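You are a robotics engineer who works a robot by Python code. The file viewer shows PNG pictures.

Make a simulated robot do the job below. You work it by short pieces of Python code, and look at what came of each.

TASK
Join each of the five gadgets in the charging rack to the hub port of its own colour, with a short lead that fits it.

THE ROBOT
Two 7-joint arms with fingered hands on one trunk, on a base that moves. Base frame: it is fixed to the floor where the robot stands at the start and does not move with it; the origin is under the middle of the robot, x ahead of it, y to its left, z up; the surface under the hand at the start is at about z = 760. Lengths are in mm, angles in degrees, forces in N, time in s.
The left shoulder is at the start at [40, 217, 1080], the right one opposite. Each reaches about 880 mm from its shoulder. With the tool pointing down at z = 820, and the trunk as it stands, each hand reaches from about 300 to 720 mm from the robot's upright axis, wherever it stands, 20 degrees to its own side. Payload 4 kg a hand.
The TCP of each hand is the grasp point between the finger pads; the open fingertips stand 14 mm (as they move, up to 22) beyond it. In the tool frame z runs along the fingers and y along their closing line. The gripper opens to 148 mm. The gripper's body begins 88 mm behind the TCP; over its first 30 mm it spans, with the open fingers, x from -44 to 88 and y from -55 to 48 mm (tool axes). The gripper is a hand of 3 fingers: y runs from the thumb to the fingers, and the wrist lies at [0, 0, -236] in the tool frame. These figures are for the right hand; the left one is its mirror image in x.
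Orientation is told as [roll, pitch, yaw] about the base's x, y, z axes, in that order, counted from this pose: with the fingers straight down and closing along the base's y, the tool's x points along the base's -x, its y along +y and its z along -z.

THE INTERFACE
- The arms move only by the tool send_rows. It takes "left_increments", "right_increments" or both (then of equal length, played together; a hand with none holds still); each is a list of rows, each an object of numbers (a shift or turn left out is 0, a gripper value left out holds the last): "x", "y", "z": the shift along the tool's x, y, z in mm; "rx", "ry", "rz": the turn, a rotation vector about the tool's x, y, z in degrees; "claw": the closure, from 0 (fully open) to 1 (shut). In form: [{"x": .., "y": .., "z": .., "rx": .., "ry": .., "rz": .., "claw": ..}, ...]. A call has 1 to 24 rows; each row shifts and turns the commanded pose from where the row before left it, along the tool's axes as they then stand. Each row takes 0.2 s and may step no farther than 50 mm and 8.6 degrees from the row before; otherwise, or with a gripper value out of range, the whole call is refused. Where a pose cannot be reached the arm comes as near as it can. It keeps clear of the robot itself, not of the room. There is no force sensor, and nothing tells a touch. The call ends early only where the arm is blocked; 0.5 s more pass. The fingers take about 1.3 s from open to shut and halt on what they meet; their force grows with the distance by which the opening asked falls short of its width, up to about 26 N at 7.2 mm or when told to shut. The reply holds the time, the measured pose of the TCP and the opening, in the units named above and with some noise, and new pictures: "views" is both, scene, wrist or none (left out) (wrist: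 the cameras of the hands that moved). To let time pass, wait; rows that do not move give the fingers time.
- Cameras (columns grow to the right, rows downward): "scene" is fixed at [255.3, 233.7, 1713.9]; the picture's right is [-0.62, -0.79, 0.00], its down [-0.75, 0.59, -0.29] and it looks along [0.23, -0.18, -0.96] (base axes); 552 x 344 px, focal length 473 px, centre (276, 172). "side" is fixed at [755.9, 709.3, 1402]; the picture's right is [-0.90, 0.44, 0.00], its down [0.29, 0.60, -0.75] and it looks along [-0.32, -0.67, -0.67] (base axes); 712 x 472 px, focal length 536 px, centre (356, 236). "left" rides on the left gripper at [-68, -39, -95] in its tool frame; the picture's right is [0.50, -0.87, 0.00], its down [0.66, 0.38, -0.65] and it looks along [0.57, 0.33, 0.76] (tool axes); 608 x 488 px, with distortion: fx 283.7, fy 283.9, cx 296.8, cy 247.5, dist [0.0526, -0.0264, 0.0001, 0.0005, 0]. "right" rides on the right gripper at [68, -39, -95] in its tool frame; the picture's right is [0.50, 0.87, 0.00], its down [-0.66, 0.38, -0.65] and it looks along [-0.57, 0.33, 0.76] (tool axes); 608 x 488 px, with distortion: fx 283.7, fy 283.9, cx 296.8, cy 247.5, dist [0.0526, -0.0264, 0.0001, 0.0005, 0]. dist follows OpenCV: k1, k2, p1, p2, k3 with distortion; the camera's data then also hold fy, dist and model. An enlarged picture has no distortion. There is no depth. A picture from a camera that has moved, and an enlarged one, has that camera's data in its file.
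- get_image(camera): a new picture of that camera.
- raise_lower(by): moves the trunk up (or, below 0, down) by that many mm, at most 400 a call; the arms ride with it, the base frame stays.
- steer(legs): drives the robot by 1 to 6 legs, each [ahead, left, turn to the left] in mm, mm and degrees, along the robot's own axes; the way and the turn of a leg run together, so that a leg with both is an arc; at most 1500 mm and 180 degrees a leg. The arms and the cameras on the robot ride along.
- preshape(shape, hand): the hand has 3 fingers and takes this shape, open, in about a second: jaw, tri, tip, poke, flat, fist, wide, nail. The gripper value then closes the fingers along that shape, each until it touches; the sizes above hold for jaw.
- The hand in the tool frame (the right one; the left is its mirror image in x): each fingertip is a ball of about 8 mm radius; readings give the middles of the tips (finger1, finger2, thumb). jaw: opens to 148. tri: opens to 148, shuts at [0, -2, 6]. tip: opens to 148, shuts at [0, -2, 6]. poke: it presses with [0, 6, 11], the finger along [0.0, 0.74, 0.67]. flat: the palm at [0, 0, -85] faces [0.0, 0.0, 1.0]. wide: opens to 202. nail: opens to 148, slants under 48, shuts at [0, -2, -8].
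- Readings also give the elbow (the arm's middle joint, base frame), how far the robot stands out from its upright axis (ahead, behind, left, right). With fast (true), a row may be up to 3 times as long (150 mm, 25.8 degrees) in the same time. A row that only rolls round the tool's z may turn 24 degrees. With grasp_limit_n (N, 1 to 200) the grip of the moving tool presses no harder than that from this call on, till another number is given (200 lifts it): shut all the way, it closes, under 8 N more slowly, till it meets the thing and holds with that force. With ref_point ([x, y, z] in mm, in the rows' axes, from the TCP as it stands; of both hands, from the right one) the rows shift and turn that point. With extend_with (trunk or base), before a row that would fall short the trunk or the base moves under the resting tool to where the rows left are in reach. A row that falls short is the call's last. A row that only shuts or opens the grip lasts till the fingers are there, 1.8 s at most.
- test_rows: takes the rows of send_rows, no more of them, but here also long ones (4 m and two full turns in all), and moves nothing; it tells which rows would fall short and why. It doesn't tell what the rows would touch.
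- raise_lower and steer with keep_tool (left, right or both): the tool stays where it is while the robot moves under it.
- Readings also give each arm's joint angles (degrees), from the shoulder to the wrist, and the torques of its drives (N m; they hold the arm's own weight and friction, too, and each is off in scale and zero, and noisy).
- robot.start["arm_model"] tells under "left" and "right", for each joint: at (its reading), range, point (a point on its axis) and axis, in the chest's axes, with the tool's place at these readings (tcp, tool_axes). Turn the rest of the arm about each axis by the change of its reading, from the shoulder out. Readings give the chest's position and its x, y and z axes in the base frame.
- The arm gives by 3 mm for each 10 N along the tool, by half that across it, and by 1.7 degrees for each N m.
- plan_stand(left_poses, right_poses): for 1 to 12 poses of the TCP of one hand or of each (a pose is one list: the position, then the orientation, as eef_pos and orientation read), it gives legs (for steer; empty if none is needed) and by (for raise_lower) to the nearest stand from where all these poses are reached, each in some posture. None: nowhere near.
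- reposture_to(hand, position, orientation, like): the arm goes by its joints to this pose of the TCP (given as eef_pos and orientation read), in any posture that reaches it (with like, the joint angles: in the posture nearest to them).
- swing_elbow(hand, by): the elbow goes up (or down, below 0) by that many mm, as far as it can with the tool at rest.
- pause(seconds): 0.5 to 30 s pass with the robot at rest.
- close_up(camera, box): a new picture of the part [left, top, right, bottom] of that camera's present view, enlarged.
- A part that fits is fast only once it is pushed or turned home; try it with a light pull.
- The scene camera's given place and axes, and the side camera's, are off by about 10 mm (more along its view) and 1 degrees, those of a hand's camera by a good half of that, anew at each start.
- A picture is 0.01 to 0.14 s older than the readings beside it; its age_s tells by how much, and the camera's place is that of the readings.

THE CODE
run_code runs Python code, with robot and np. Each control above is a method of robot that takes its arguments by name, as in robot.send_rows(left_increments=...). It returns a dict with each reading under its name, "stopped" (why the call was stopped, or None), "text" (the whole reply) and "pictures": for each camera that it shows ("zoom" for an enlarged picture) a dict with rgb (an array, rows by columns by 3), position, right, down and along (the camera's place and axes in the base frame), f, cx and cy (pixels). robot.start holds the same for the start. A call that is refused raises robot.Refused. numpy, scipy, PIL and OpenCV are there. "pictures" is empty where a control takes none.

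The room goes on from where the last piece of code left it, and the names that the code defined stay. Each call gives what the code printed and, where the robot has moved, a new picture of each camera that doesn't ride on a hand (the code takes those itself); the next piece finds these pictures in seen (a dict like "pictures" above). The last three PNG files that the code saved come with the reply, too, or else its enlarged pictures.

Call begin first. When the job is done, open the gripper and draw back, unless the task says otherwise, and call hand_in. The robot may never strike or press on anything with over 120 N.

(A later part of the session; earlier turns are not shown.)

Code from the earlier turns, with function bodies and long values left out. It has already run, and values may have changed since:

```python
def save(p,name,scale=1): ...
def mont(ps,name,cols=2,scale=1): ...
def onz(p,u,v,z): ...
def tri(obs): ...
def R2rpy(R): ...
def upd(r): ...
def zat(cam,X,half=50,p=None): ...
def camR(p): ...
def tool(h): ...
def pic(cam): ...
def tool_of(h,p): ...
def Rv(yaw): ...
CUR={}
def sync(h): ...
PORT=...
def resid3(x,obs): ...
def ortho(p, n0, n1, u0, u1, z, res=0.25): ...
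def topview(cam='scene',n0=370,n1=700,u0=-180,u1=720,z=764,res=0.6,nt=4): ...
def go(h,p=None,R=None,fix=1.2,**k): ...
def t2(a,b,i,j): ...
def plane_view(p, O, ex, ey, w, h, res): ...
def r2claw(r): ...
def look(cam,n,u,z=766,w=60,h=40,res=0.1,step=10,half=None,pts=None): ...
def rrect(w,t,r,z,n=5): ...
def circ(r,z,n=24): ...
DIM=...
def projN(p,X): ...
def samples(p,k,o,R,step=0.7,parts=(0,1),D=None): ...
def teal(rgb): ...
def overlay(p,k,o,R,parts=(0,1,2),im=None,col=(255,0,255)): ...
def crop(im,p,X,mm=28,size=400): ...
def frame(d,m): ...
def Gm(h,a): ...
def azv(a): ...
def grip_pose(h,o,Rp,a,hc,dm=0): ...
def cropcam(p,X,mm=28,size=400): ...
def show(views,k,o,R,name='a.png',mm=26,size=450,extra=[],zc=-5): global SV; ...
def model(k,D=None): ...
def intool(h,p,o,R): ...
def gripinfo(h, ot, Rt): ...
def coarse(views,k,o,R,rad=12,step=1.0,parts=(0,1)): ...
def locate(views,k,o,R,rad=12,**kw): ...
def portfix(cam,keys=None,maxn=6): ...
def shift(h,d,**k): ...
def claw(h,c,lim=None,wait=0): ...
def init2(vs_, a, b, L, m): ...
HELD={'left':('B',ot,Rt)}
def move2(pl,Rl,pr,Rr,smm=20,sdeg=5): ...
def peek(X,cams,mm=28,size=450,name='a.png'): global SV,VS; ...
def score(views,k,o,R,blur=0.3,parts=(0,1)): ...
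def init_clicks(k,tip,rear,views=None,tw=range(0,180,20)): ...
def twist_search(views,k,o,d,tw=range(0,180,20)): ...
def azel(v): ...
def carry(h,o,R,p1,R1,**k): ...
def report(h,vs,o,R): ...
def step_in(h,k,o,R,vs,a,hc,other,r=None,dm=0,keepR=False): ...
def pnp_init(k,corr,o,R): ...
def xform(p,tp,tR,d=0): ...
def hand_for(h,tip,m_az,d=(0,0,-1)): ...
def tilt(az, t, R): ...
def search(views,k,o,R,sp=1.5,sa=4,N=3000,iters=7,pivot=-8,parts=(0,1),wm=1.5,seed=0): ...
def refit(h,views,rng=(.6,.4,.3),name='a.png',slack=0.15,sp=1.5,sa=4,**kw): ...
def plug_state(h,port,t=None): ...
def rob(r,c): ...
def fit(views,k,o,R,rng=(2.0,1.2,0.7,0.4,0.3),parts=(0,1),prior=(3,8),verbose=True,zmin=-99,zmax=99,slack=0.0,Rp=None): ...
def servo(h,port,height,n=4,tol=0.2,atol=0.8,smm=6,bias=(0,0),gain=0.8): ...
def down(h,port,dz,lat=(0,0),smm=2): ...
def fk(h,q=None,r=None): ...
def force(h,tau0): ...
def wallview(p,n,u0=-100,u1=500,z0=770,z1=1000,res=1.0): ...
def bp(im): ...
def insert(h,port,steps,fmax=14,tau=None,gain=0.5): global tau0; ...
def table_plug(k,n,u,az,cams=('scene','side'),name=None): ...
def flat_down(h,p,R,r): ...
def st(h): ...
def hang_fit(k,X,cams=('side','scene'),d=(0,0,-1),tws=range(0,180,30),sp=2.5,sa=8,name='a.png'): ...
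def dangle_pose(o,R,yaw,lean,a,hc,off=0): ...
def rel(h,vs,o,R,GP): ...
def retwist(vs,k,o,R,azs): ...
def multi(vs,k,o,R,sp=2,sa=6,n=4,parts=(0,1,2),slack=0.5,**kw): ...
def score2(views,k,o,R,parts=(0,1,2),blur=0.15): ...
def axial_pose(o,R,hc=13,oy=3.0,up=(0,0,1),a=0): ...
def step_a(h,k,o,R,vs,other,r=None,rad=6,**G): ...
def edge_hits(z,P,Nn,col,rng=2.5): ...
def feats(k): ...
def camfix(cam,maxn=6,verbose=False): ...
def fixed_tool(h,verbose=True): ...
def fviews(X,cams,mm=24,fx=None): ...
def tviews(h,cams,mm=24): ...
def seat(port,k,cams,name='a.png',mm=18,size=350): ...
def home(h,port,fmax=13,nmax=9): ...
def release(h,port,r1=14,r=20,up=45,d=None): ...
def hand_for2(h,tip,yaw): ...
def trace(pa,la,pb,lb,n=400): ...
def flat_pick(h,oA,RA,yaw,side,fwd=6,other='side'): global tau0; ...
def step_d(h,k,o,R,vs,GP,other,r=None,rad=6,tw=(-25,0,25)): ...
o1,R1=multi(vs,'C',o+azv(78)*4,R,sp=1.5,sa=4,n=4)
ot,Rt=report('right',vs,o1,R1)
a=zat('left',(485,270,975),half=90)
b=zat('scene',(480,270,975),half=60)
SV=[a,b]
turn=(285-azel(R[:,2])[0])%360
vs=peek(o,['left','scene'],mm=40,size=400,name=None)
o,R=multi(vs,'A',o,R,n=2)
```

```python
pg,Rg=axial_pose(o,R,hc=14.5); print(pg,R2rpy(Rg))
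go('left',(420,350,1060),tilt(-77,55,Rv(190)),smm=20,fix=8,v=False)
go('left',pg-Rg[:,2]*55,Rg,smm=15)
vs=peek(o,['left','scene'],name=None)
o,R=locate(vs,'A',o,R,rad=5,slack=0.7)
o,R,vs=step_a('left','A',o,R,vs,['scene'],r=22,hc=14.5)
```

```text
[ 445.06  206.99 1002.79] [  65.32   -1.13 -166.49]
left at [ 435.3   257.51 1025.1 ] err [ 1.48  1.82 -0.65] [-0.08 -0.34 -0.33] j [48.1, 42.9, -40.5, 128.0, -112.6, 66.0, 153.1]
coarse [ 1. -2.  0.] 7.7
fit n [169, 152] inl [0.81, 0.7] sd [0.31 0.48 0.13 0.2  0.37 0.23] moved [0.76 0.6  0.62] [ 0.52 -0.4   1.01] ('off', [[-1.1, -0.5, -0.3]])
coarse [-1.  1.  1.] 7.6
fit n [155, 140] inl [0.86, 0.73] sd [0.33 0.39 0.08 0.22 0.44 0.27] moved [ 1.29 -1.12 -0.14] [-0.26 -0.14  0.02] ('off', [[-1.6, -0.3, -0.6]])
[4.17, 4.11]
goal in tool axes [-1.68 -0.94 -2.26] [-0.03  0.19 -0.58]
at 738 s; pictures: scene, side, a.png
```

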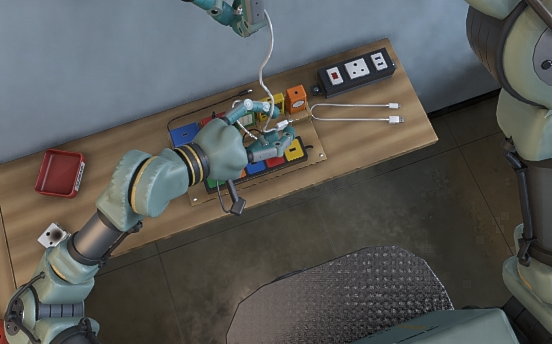

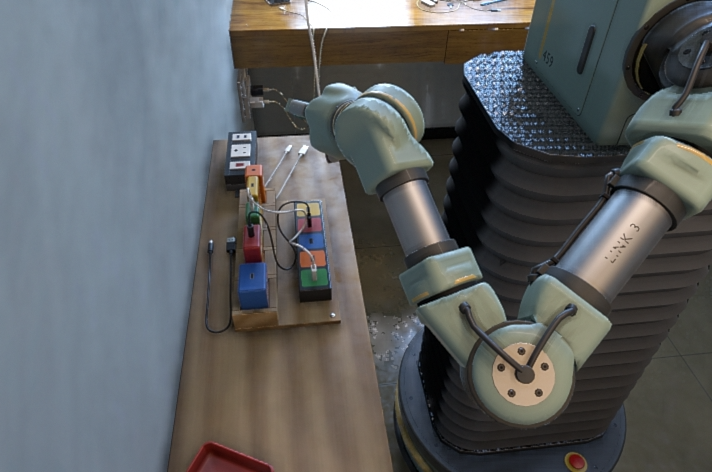

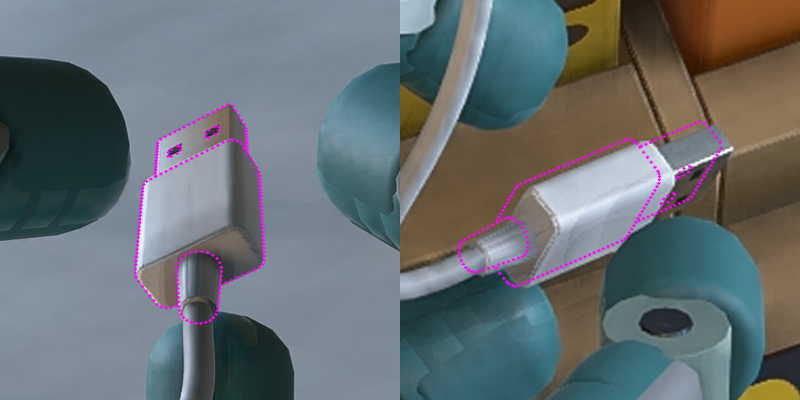

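```python
pg,Rg=axial_pose(o,R,hc=14.5); tp,tR=tool_of('left',vs[0]); shift('left',pg-tp)
claw('left',1.0,6,wait=3); claw('left',1.0,15,wait=3)
vs=peek(o,['left','scene'],mm=24,name=None)
o,R=multi(vs,'A',o+tR[:,1]*1,R,sp=2,sa=5,n=3)
ot,Rt=report('left',vs,o,R); print(gripinfo('left',ot,Rt),Rt[:,2]); show(vs,'A',o,R,size=350,mm=22,name='b.png')
HELD['left']=('A',ot,Rt)
```

```text
left width 2.6 [[-6.7, 3.3, 5.1], [8.3, 4.1, 4.8], [-0.8, -6.4, 4.3]]
left width 1.9 [[-6.8, 1.9, 4.5], [8.6, 3.9, 5.0], [0.5, -2.7, 3.1]]
[3.12, 3.1, 3.03]
o [ 450.52  186.99 1000.07] d [-75.  -39.5] m [-164.9    0.1] | tool [ 1.53  5.71 20.05] rot [14.55 -3.06 30.01] | tips mid [ -8.54   0.58 -14.16]
[[ -7.62   8.14 -14.2 ]
 [ -5.58  -7.26 -14.  ]
 [-12.43   0.85 -14.28]] [ 0.01 -0.25  0.97]
at 742 s; pictures: scene, side, b.png
```

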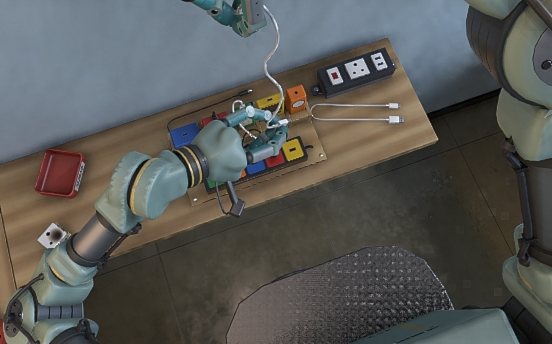

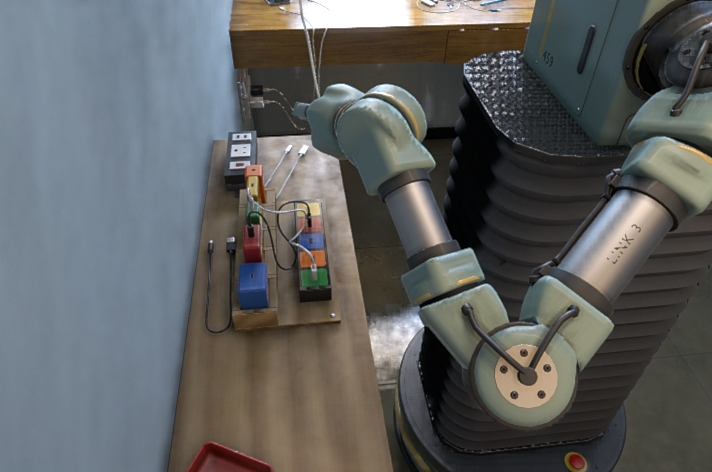

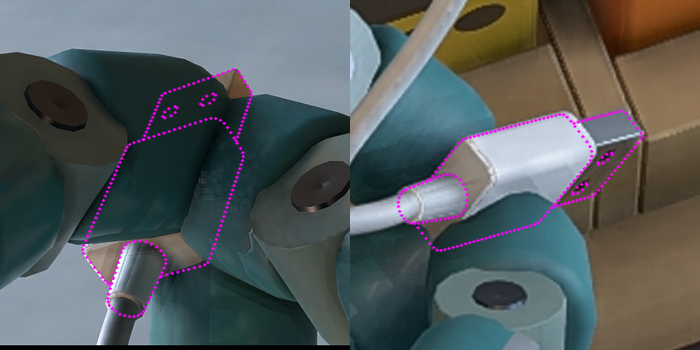

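```python
def regrip(h,k,o,R,other,hc=14.5,oy=5,r=21,rad=7):
    claw(h,r2claw(r),wait=8)
    vs=peek(o,[h]+other,mm=28,name=None)
    o=coarse(vs,k,o,R,rad); o,R=multi(vs,k,o,R,sp=2,sa=9,n=3)
    o,R,vs=step_a(h,k,o,R,vs,other,hc=hc,oy=oy,rad=4)
    return o,R,vs
def close_on(h,k,o,R,vs,other,name='b.png',**G):
    pg,Rg=axial_pose(o,R,**G); tp,tR=tool_of(h,vs[0])
    if np.linalg.norm(pg-tp)>1.0: shift(h,pg-tp)
    claw(h,1.0,6,wait=3); claw(h,1.0,14,wait=3)
    vs=peek(o,[h]+other,mm=24,name=None)
    o,R=multi(vs,k,o,R,sp=2,sa=6,n=3)
    ot,Rt=report(h,vs,o,R); print(gripinfo(h,ot,Rt),Rt[:,2]); show(vs,k,o,R,size=350,mm=22,name=name)
    HELD[h]=(k,ot,Rt); return o,R
o,R,vs=regrip('left','A',o,R,['scene'])
o,R=close_on('left','A',o,R,vs,['scene'],hc=14.5,oy=5)
```

```text
left width 25.6 [[-18.0, 10.4, 5.6], [18.2, 9.8, 5.6], [1.5, -20.3, 5.6]]
coarse [-1. -1.  0.] 4.4
[6.24, 6.22, 6.21]
coarse [ 0. -1.  1.] 8.3
fit n [169, 149] inl [0.8, 0.68] sd [0.31 0.36 0.07 0.2  0.43 0.26] moved [-0.16 -0.08 -0.56] [-0.07 -0.02  0.2 ] ('off', [[0.3, 0.8, -0.0]])
[5.79, 5.76]
goal in tool axes [ 0.33 -0.24  0.18] [ 0.02  0.16 -0.19]
left width 5.3 [[-9.2, 3.9, 6.6], [10.1, 4.7, 5.5], [-0.3, -8.0, 5.3]]
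left width 5.7 [[-9.0, 4.1, 4.4], [8.9, 5.0, 4.9], [-0.1, -6.4, 4.4]]
[2.68, 2.66, 2.57]
o [449.77 185.46 998.39] d [-75.3 -29.9] m [-165.4   -0.1] | tool [ 0.14  4.47 18.94] rot [ 5.03 -0.85 30.6 ] | tips mid [ -4.81   0.14 -14.01]
[[ -1.55   9.03 -14.53]
 [ -0.79  -8.87 -13.96]
 [-12.1    0.25 -13.53]] [ 0.01 -0.09  1.  ]
at 750 s; pictures: scene, side, a.png, b.png
```

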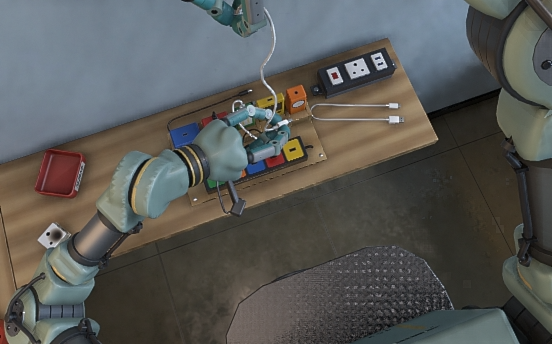

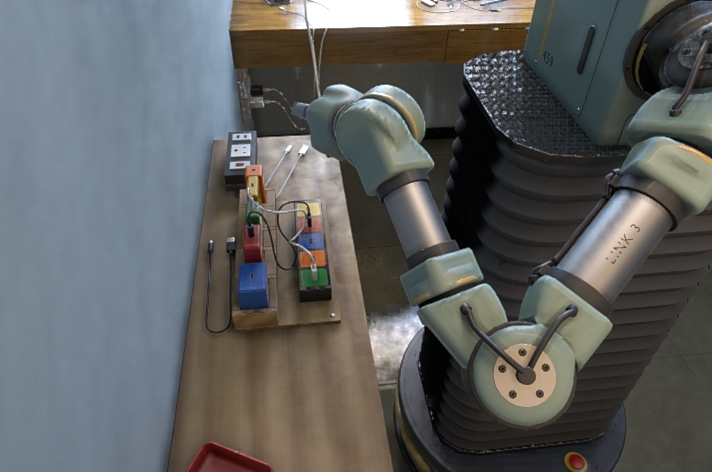

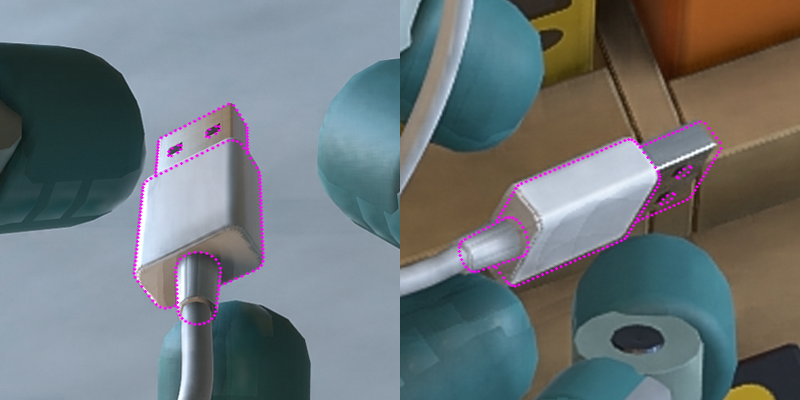

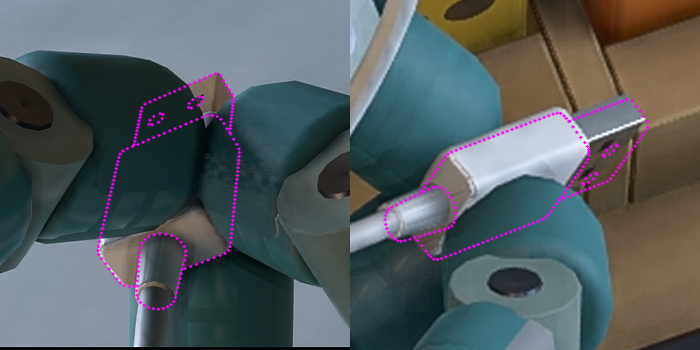

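```python
import inspect
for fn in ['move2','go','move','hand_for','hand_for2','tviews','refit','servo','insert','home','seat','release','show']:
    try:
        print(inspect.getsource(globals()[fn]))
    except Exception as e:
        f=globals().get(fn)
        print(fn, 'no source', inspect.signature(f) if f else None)
print(st('left'));print(st('right'))
print(HELD)
```

```text
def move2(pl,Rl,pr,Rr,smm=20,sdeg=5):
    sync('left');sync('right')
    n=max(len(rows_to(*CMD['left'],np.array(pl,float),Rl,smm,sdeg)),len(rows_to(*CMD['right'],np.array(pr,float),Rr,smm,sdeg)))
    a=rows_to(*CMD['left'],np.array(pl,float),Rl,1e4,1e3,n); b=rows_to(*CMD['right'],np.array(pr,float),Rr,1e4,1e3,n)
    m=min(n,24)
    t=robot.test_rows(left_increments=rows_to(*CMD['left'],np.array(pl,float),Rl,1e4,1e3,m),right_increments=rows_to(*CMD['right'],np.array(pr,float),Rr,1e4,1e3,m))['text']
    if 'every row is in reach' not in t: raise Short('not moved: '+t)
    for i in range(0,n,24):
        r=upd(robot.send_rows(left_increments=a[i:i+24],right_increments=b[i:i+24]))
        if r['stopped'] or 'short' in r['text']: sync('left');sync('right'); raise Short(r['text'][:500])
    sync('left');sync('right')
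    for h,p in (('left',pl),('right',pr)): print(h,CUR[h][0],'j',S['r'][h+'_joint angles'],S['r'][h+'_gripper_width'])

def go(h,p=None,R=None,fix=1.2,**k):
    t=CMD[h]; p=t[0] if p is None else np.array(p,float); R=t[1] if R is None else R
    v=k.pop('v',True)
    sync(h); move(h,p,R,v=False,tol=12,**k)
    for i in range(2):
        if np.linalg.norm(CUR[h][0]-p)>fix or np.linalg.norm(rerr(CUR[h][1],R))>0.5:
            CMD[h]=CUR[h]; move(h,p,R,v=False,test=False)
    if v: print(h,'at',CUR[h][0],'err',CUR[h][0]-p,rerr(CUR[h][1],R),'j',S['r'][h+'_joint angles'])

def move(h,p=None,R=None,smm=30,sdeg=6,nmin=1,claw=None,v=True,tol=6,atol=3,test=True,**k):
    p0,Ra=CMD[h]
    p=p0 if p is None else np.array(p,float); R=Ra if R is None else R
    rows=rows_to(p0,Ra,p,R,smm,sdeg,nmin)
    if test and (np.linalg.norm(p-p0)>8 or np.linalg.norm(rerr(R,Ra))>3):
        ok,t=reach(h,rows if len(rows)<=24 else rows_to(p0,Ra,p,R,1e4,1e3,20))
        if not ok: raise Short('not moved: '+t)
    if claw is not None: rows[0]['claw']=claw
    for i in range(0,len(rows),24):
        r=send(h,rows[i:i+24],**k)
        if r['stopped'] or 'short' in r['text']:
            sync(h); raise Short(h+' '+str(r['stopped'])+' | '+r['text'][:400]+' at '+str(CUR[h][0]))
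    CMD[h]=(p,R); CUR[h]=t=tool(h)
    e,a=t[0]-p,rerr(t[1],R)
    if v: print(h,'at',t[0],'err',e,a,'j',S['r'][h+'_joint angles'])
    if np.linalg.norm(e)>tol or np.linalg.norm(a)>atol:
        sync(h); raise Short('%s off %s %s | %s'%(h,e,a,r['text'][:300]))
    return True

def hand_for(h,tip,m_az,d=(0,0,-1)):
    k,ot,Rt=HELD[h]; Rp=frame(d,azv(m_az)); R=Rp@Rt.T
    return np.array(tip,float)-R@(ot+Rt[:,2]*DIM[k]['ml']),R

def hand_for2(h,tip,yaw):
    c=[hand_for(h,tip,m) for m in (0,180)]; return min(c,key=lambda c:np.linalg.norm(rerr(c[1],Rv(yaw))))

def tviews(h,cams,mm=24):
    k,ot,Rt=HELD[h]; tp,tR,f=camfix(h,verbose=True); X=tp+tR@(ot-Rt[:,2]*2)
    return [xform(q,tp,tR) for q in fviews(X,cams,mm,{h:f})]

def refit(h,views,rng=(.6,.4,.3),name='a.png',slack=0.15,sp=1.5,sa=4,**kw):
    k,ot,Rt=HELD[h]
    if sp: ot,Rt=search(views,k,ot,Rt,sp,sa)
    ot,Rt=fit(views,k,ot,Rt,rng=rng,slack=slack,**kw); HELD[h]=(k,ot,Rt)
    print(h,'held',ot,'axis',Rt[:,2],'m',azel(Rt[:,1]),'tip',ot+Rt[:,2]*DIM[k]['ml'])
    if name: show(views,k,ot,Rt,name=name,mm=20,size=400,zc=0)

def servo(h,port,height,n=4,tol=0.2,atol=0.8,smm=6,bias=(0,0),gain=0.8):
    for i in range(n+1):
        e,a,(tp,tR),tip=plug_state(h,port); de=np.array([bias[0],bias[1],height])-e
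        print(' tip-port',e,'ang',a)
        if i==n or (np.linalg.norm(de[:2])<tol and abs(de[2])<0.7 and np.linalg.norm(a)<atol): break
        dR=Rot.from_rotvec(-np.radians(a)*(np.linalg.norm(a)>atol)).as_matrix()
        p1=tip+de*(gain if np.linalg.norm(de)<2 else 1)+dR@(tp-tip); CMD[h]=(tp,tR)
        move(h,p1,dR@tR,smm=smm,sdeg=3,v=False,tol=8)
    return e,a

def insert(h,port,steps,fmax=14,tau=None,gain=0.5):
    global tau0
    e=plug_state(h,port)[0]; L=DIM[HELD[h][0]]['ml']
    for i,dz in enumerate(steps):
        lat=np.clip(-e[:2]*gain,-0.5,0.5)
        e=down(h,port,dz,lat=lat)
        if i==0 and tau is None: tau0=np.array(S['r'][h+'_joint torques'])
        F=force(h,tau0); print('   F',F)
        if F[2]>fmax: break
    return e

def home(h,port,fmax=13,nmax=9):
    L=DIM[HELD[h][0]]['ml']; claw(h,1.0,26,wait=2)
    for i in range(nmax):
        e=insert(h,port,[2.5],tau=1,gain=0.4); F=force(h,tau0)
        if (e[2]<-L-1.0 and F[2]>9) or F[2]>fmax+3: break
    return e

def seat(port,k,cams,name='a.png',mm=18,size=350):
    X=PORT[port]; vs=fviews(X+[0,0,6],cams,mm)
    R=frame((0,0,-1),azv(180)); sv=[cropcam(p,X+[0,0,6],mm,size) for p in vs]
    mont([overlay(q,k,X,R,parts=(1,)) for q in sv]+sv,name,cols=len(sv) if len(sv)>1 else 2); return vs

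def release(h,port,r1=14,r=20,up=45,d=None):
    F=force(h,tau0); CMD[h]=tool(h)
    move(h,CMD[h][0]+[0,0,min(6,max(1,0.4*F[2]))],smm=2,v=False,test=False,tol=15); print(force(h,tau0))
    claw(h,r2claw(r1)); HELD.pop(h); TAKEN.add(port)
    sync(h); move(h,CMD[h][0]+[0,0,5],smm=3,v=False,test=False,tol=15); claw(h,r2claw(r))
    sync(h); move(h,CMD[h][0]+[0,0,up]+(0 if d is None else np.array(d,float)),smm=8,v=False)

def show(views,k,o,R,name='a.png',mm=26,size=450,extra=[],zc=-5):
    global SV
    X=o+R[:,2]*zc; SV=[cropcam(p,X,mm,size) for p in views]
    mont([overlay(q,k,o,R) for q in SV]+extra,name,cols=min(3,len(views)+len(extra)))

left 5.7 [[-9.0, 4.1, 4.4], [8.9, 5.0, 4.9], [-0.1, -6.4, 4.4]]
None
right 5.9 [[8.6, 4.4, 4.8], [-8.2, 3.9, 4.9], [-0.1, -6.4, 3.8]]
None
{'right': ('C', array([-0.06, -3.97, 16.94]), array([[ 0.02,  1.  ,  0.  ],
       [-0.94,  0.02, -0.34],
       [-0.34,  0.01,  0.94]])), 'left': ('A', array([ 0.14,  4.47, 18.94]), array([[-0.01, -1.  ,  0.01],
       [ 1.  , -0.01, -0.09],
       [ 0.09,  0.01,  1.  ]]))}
at 750 s; pictures: none, as the robot has not moved
```

```python
sync('left');sync('right')
print(CUR['left'][0],CUR['right'][0]); print(CUR['left'][1],CUR['right'][1])
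a=pic('side');b=pic('scene')
save(a['rgb'],'a.png');save(b['rgb'],'b.png')
```

```text
[ 444.91  203.89 1002.32] [ 469.09  239.85 1298.01]
[[ 0.97  0.12  0.22]
 [ 0.25 -0.41 -0.88]
 [-0.01  0.91 -0.42]] [[ 0.95 -0.32 -0.  ]
 [-0.32 -0.95 -0.  ]
 [-0.    0.   -1.  ]]
at 750 s; pictures: a.png, b.png
```

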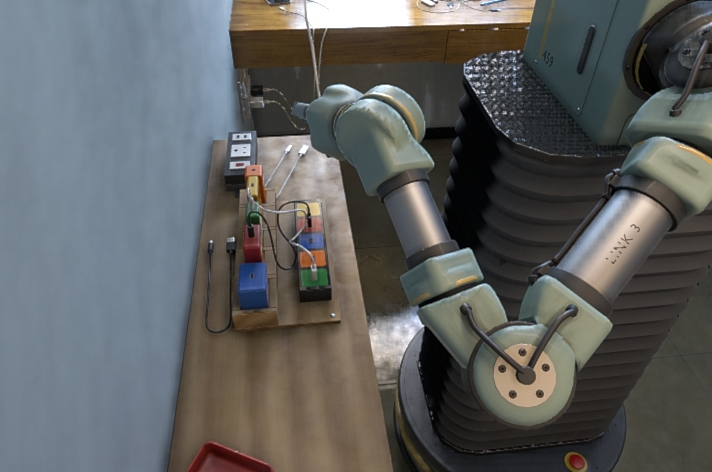

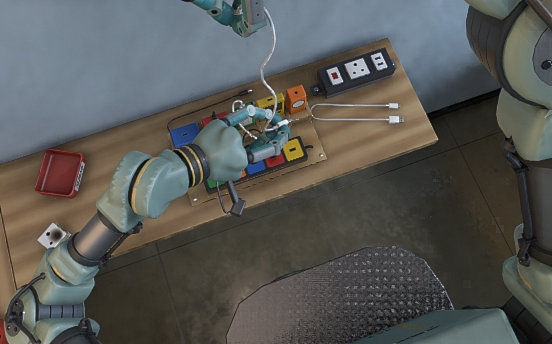

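```python
move2((465,215,995),tilt(-72,40,Rv(195)),(490,95,1200),Rv(120))
move2((465,225,975),tilt(-72,12,Rv(185)),(480,25,1080),tilt(75,15,Rv(45)))
st('left');st('right')
a=zat('side',(470,130,1000),half=200);b=zat('scene',(470,130,1000),half=150)
mont([a,b],'a.png'); mont([pic('left'),pic('right')],'b.png')
```

```text
left [465.49 216.   994.9 ] j [70.1, 30.5, -60.0, 119.4, -130.4, 90.3, 160.3] 5.0
right [ 493.23   97.12 1201.88] j [128.6, 24.4, -101.6, 80.9, -100.5, 124.9, -17.7] 5.9
left [465.82 223.83 973.08] j [87.8, 19.9, -78.2, 105.3, -126.9, 109.0, 145.0] 5.2
right [ 476.93   20.67 1080.39] j [108.2, 49.7, -87.8, 105.1, -103.2, 106.0, 69.0] 5.9
left 5.2 [[-7.7, 5.0, 5.2], [8.9, 5.0, 4.9], [-0.1, -6.4, 4.4]]
right 5.9 [[8.6, 4.4, 4.8], [-8.2, 3.9, 4.9], [-0.1, -6.4, 3.8]]
at 758 s; pictures: scene, side, a.png, b.png
```

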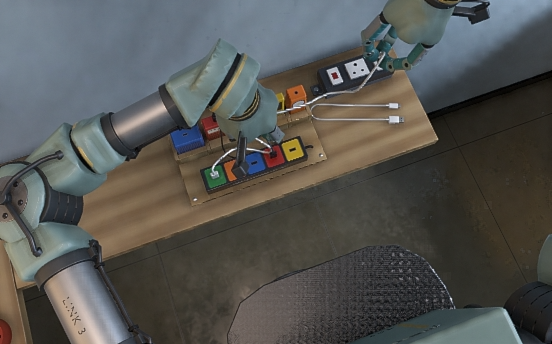

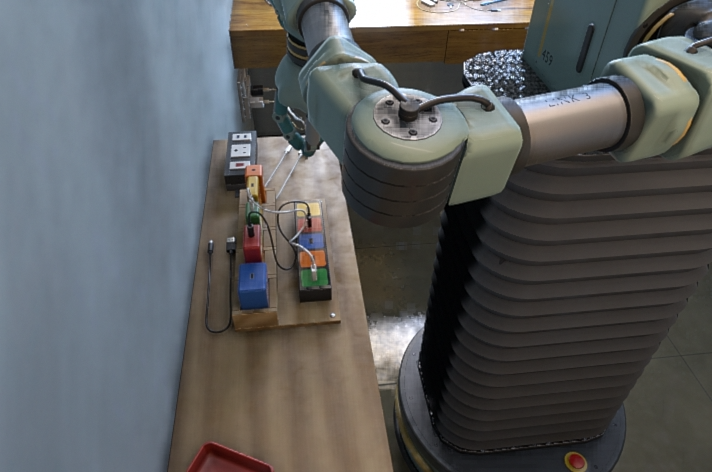

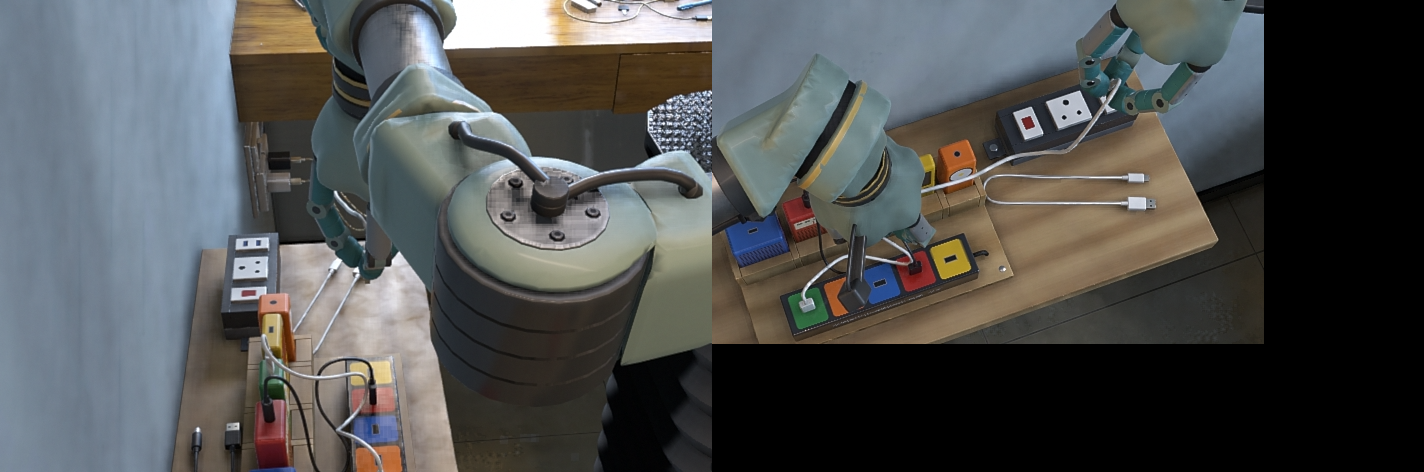

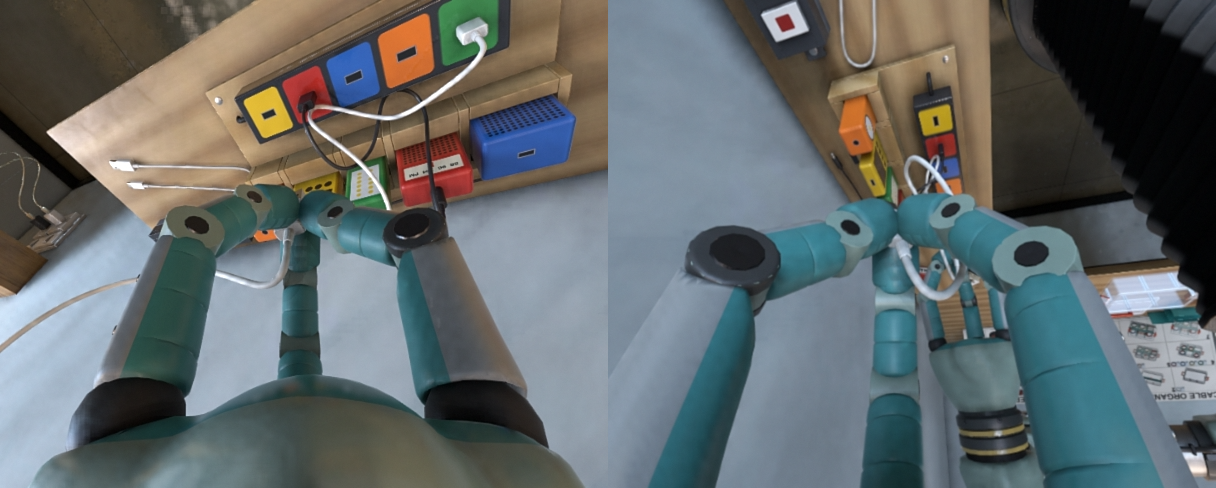

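```python
p,R=hand_for2('left',PORT['hy']+[0,0,45],182); print(p,R)
move2(p+[0,0,50],R,(445,-10,990),tilt(72,35,Rv(42)))
move2(p,R,(420,-20,915),tilt(72,50,Rv(42)))
st('left');st('right')
TV=tviews('left',['left','side','right']); refit('left',TV)
mont([pic('left'),pic('right')],'b.png')
```

```text
[468.04 165.4  872.17] [[ 1.    0.01 -0.01]
 [ 0.01 -1.   -0.09]
 [-0.01  0.09 -1.  ]]
left [468.38 167.93 924.16] j [86.6, 7.7, -85.0, 92.0, -128.0, 108.8, 140.0] 4.6
right [445.    -8.57 989.41] j [85.6, 69.8, -79.7, 118.5, -95.4, 75.7, 72.6] 5.9
left [468.25 163.71 871.9 ] j [81.1, 7.2, -87.1, 90.3, -130.6, 104.5, 140.3] 4.6
right [420.06 -19.91 916.07] j [65.1, 78.8, -79.4, 118.4, -76.2, 48.2, 55.9] 5.9
left 4.6 [[-9.4, 4.6, 4.5], [8.7, 6.0, 4.8], [-0.3, -7.3, 5.2]]
right 5.9 [[8.6, 4.4, 4.8], [-8.2, 3.9, 4.9], [-0.1, -6.4, 3.8]]
left fix [-0.52 -0.56  0.64  0.09  0.05 -0.01] ['hr', 'hb', 'gy', 'hy', 'ho'] 513 sd [0.07 0.07 0.07]
right fix [-0.73 -0.55 -0.2   0.03  0.04  0.02] ['go', 'hy', 'hr', 'hb', 'ho'] 306 sd [0.23 0.23 0.19]
search [ 1.08 -0.16  0.91  0.08  1.    2.53] 2.7
fit n [45, 27, 81] inl [0.8, 0.63, 0.73] sd [0.08 0.07 0.13 0.3  0.26 0.47] moved [ 0.1   0.02 -0.13] [-0.48 -0.31 -1.47] ('off', [[-0.0, -0.0, 0.0], [0.1, 0.0, 0.0]])
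left held [ 0.4   5.63 19.83] axis [ 0.   -0.06  1.  ] m [-178.3    0. ] tip [ 0.43  4.89 31.8 ]
at 762 s; pictures: scene, side, a.png, b.png
```

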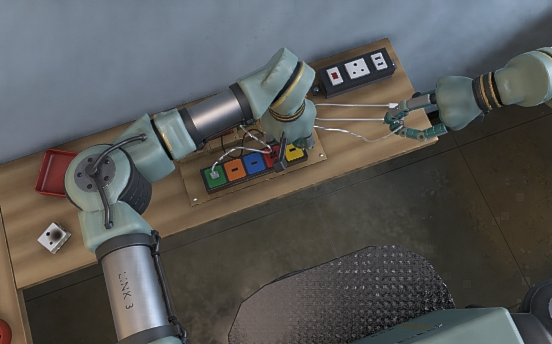

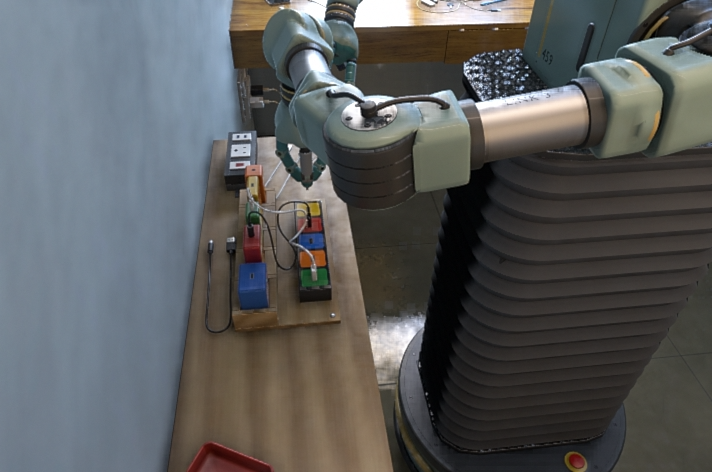

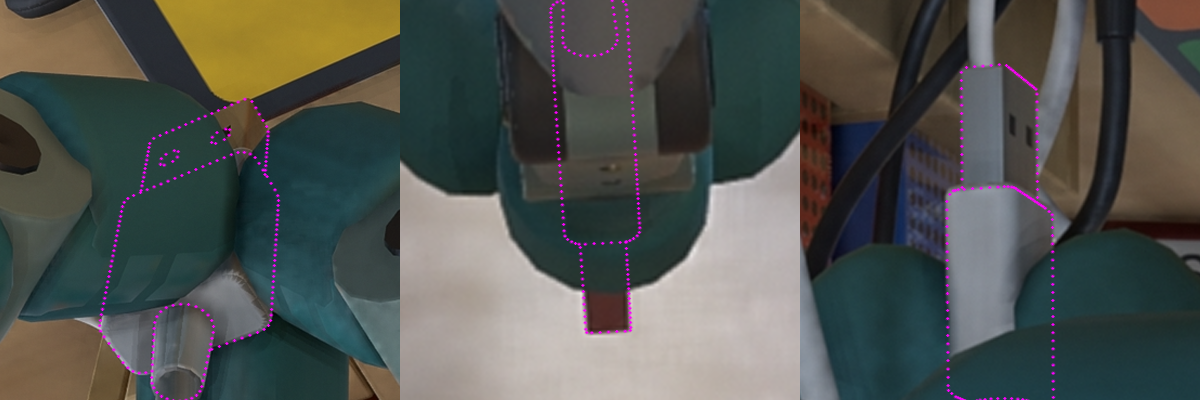

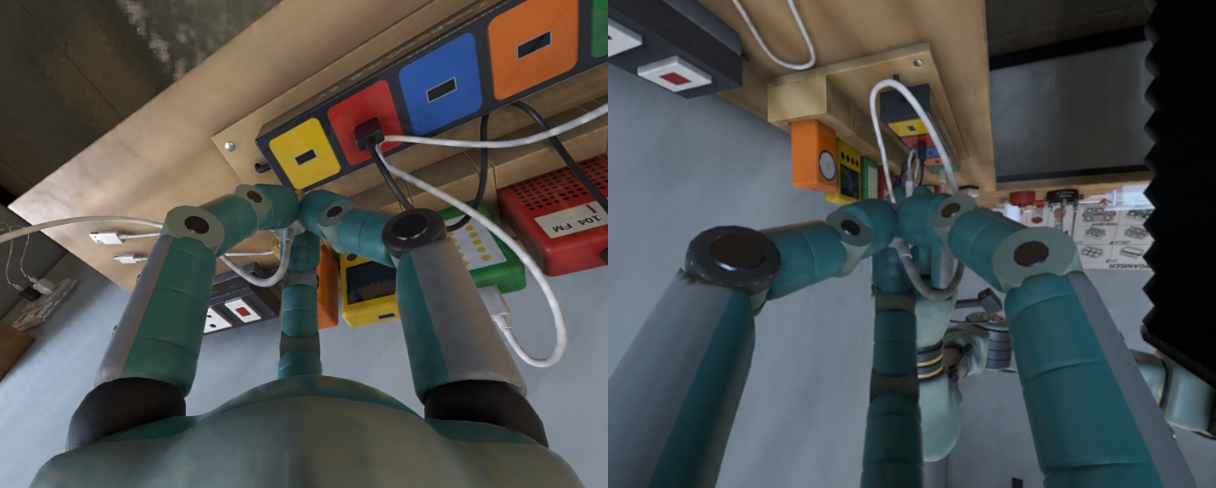

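```python
servo('left','hy',9,n=2)
TV=tviews('left',['left','side','right']); refit('left',TV,sp=0,prior=(0.3,0.7))
st('left'); mont([pic('left'),pic('right')],'b.png')
```

```text
tip-port [-0.33 -3.75 44.47] ang [-1.66  0.48 -1.31]
 tip-port [-1.09  0.13  9.05] ang [-0.05  0.27  0.17]
 tip-port [0.21 0.35 9.29] ang [0.01 0.25 0.2 ]
left fix [ 0.18 -0.99 -0.59  0.07  0.08  0.03] ['hr', 'hb', 'hy', 'ho', 'gy'] 451 sd [0.03 0.04 0.07]
right fix [-0.7  -0.75 -0.26  0.04  0.05  0.03] ['go', 'hy', 'hr', 'hb', 'ho'] 232 sd [0.21 0.22 0.19]
fit n [47, 21, 82] inl [0.87, 0.38, 0.72] sd [0.08 0.07 0.12 0.28 0.23 0.43] moved [-0.09 -0.03 -0.12] [-0.09 -0.04 -0.06] ('off', [[0.0, -0.0, 0.0], [-0.0, -0.0, -0.0]])
left held [ 0.32  5.6  19.71] axis [ 0.   -0.06  1.  ] m [-178.4    0. ] tip [ 0.34  4.88 31.69]
left 4.6 [[-9.4, 4.6, 4.5], [8.7, 6.0, 4.8], [-0.3, -7.3, 5.2]]
at 764 s; pictures: scene, side, a.png, b.png
```

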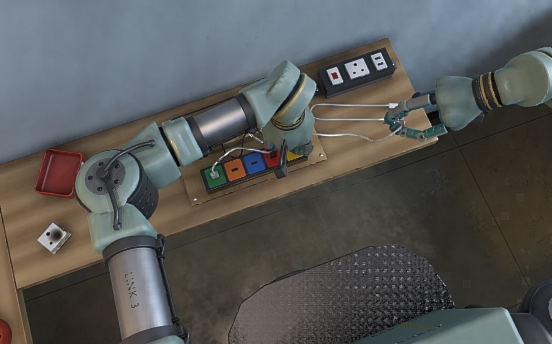

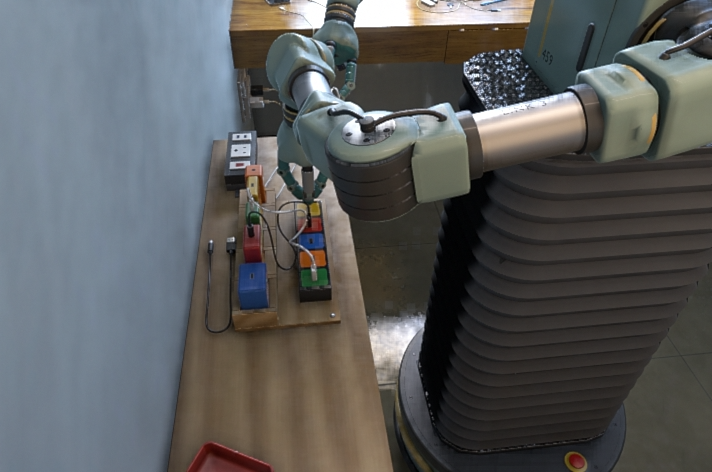

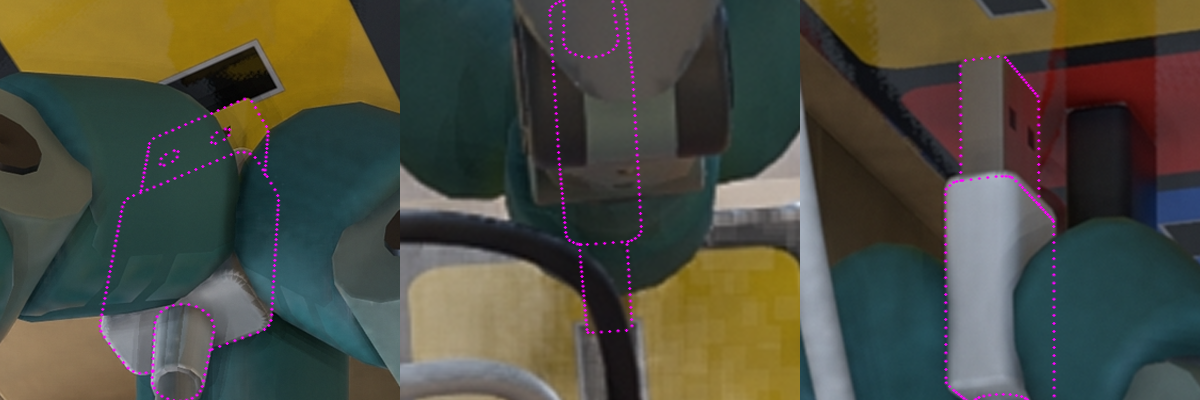

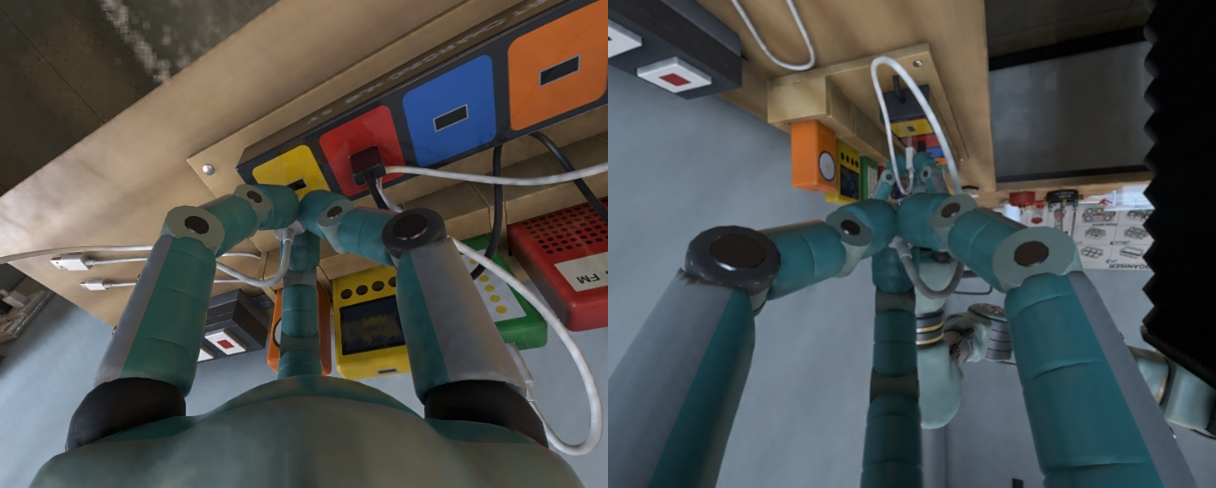

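```python
print(DIM)
print(CUR['left'][0])
peek((468,185,830),['scene','left','side'],mm=45,size=450)
```

```text
{'A': {'mw': 12, 'mt': 4.5, 'ml': 12, 'bw': 15, 'bt': 7.5, 'bl': 20, 'br': 1.6}, 'C': {'mw': 8.3, 'mt': 2.5, 'ml': 7, 'bw': 11, 'bt': 6, 'bl': 18, 'br': 1.8}, 'B': {'mw': 5.5, 'mt': 5.5, 'ml': 9.0, 'bw': 10, 'bt': 10, 'bl': 20, 'br': 5}}
[467.79 167.29 838.17]
at 764 s; pictures: a.png
```

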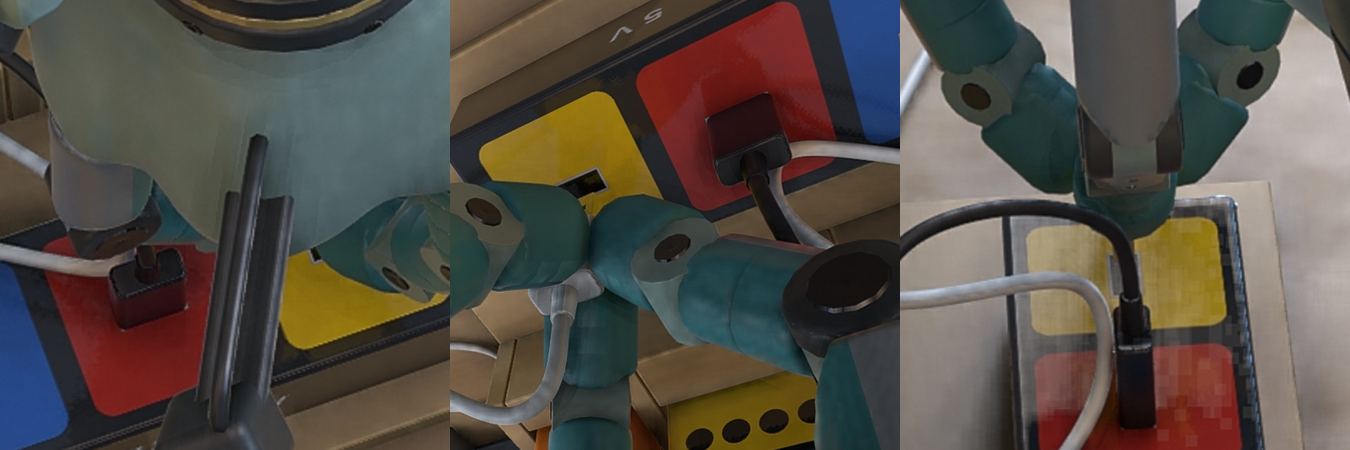

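```python
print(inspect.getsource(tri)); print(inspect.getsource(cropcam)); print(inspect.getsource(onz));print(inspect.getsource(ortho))
tp,tR=tool('left')
def onplane(p,px,X0,Nn):
    d=camR(p)@np.array([(px[0]-p['cx'])/p['f'],(px[1]-p['cy'])/p['f'],1]); t=((X0-p['position'])@Nn)/(d@Nn); return p['position']+t*d
# thumb joint caps seen from left cam: lie on plane x_tool=-10 approx
for px in [(222,247),(392,282)]:
    for xo in (-9,-12):
        X=onplane(SV[1],px,tp+tR[:,0]*xo,tR[:,0]); print(px,xo,X,tR.T@(X-tp))
print('red strain relief top',tri([SV[1],SV[2]],[(308,185),(228,300)]))
```

```text
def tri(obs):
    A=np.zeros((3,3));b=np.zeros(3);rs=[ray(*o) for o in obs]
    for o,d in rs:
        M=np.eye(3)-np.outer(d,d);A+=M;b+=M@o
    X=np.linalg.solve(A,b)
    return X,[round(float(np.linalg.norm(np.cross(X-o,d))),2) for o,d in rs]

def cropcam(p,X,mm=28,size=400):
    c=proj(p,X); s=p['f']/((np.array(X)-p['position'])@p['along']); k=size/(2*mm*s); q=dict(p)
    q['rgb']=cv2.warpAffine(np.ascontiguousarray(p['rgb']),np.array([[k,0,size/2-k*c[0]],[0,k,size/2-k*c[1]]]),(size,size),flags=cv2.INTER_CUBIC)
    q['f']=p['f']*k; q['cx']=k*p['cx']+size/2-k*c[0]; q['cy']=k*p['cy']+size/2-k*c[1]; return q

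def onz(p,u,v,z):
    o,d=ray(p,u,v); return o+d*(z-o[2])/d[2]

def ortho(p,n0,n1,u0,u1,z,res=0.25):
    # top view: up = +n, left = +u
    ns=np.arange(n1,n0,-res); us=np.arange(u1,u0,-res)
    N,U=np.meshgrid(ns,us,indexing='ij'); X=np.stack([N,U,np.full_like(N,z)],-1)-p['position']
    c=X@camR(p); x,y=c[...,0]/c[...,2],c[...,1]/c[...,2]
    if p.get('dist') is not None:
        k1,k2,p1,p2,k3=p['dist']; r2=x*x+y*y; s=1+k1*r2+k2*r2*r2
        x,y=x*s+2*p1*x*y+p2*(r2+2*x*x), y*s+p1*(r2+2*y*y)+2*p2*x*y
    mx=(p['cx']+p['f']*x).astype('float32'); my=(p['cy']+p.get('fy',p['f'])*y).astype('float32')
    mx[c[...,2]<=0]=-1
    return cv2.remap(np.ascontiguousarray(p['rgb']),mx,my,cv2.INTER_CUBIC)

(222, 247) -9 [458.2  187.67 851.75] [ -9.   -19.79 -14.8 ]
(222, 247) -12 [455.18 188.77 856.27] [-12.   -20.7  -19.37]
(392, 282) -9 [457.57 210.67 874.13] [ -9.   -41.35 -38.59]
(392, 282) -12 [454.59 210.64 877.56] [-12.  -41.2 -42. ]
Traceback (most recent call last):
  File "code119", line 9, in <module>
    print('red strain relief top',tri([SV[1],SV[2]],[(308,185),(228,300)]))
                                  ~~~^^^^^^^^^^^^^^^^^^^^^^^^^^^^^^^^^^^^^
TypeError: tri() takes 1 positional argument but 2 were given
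at 764 s; pictures: none, as the robot has not moved
```

```python
servo('left','hy',2.2,n=5,tol=0.3)
insert('left','hy',[2,2,2,2],fmax=4)
TV=tviews('left',['left','right']); k,ot,Rt=HELD['left']; show(TV,k,ot,Rt,mm=20,size=400,zc=0)
```

```text
tip-port [0.11 0.36 9.41] ang [-0.08  0.29  0.26]
 tip-port [0.07 0.05 2.7 ] ang [-0.08  0.32  0.26]
down 2 tip-port [-0.27  0.16  0.9 ] ang [-0.09  0.33  0.26] 4.6
   F [-0. -0. -0.]
down 2 tip-port [ 0.12 -0.03 -0.79] ang [-0.1   0.35  0.25] 4.6
   F [-0.43  0.59  0.87]
down 2 tip-port [ 0.01 -0.24 -2.4 ] ang [-0.18  0.22  0.23] 4.2
   F [0.22 0.73 3.7 ]
down 2 tip-port [ 0.2   0.21 -3.36] ang [-0.18  0.22  0.25] 4.2
   F [0.18 0.82 5.17]
left fix [-0.36  0.82  1.17  0.06 -0.01  0.07] ['hr', 'hb', 'hy', 'ho', 'gy'] 368 sd [0.03 0.03 0.07]
right fix [-0.62 -0.35 -0.23  0.    0.01  0.01] ['go', 'hy', 'hr', 'hb'] 137 sd [0.24 0.24 0.21]
at 768 s; pictures: scene, side, a.png
```

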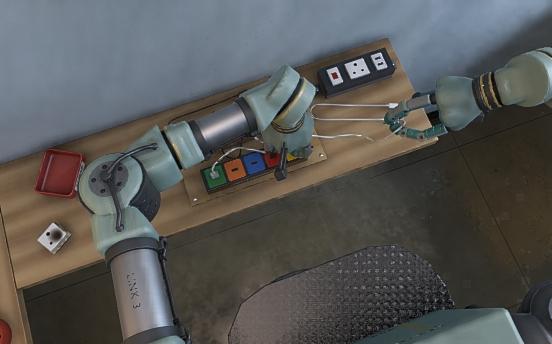

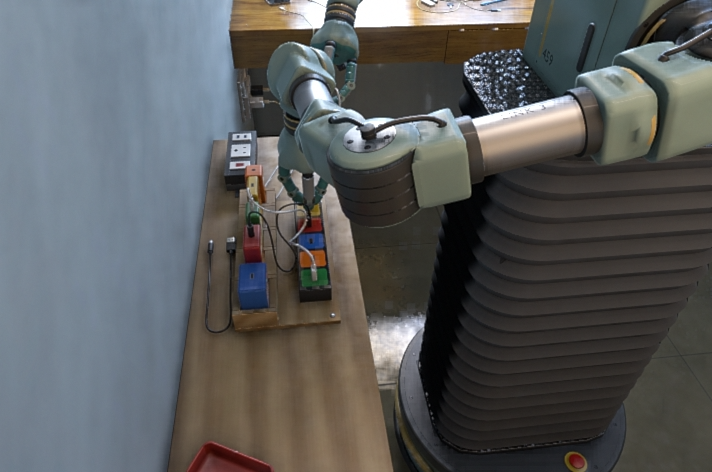

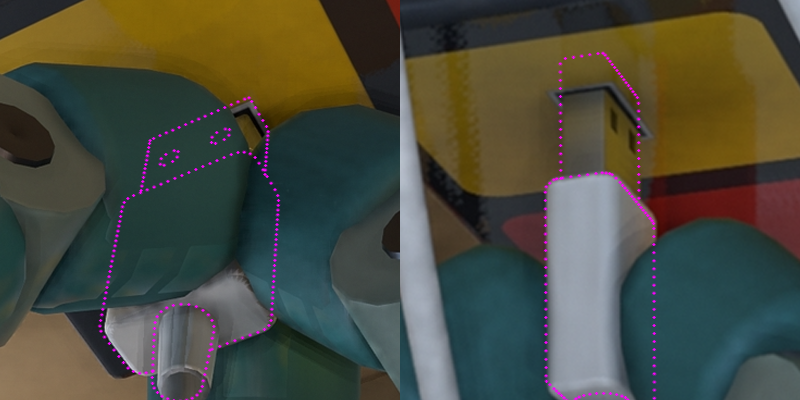

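```python
home('left','hy')
seat('hy','A',['left','right'])
```

```text
left width 4.3 [[-7.6, 2.5, 4.5], [10.2, 4.3, 4.7], [0.2, -6.8, 3.7]]
down 2.5 tip-port [-0.06 -0.01 -5.75] ang [-0.25  0.26  0.21] 4.4
   F [0.61 1.13 5.69]
down 2.5 tip-port [ 0.8  -0.07 -6.59] ang [-0.23  0.26  0.3 ] 4.7
   F [-0.56  1.98  9.45]
down 2.5 tip-port [ 0.74 -0.07 -6.91] ang [-0.35 -0.04  0.31] 4.7
   F [-0.54  2.74 12.89]
down 2.5 tip-port [ 0.92  0.4  -8.24] ang [-0.35 -0.04  0.35] 4.9
   F [-0.75  2.98 15.08]
down 2.5 tip-port [ 0.91  0.32 -8.58] ang [-0.33 -0.1   0.37] 5.0
   F [-0.91  3.98 16.64]
left fix [-0.49 -0.36 -0.66 -0.06 -0.08  0.08] ['hr', 'hb', 'hy', 'ho', 'gy'] 333 sd [0.05 0.04 0.1 ]
right fix [-1.42  0.39  0.11  0.01  0.    0.06] ['go', 'hy', 'hr', 'hb', 'ho', 'gb'] 139 sd [0.19 0.18 0.18]
at 772 s; pictures: scene, side, a.png
```

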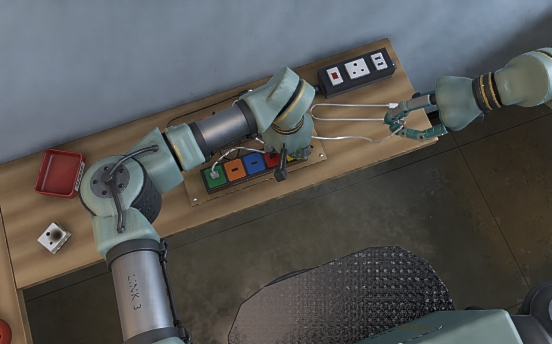

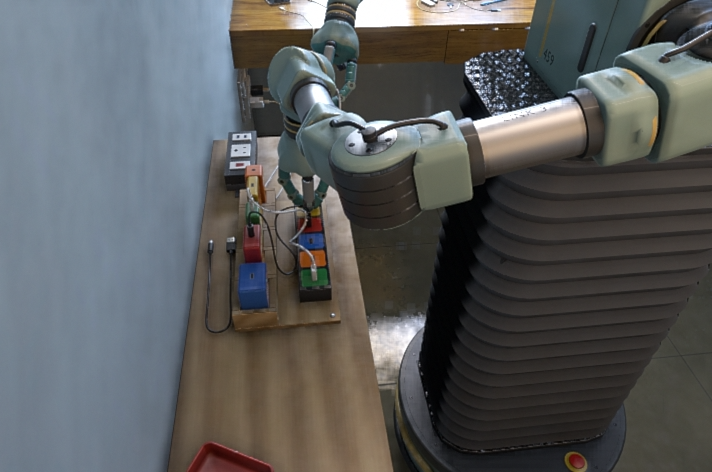

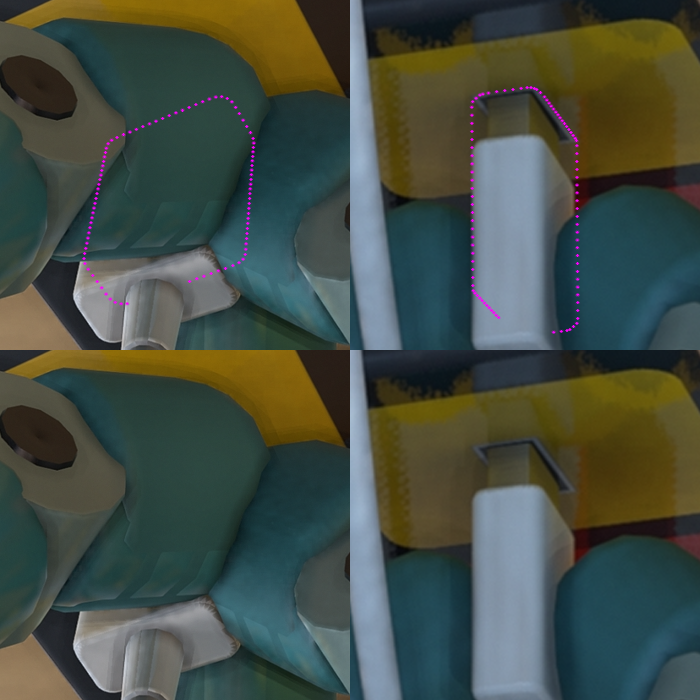

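```python
peek((468,190,828),['scene','left','side'],mm=35,size=450); st('left')
```

```text
left 5.0 [[-8.9, -0.7, 4.5], [7.7, 4.5, 3.8], [0.0, -5.0, 3.1]]
at 772 s; pictures: a.png
```

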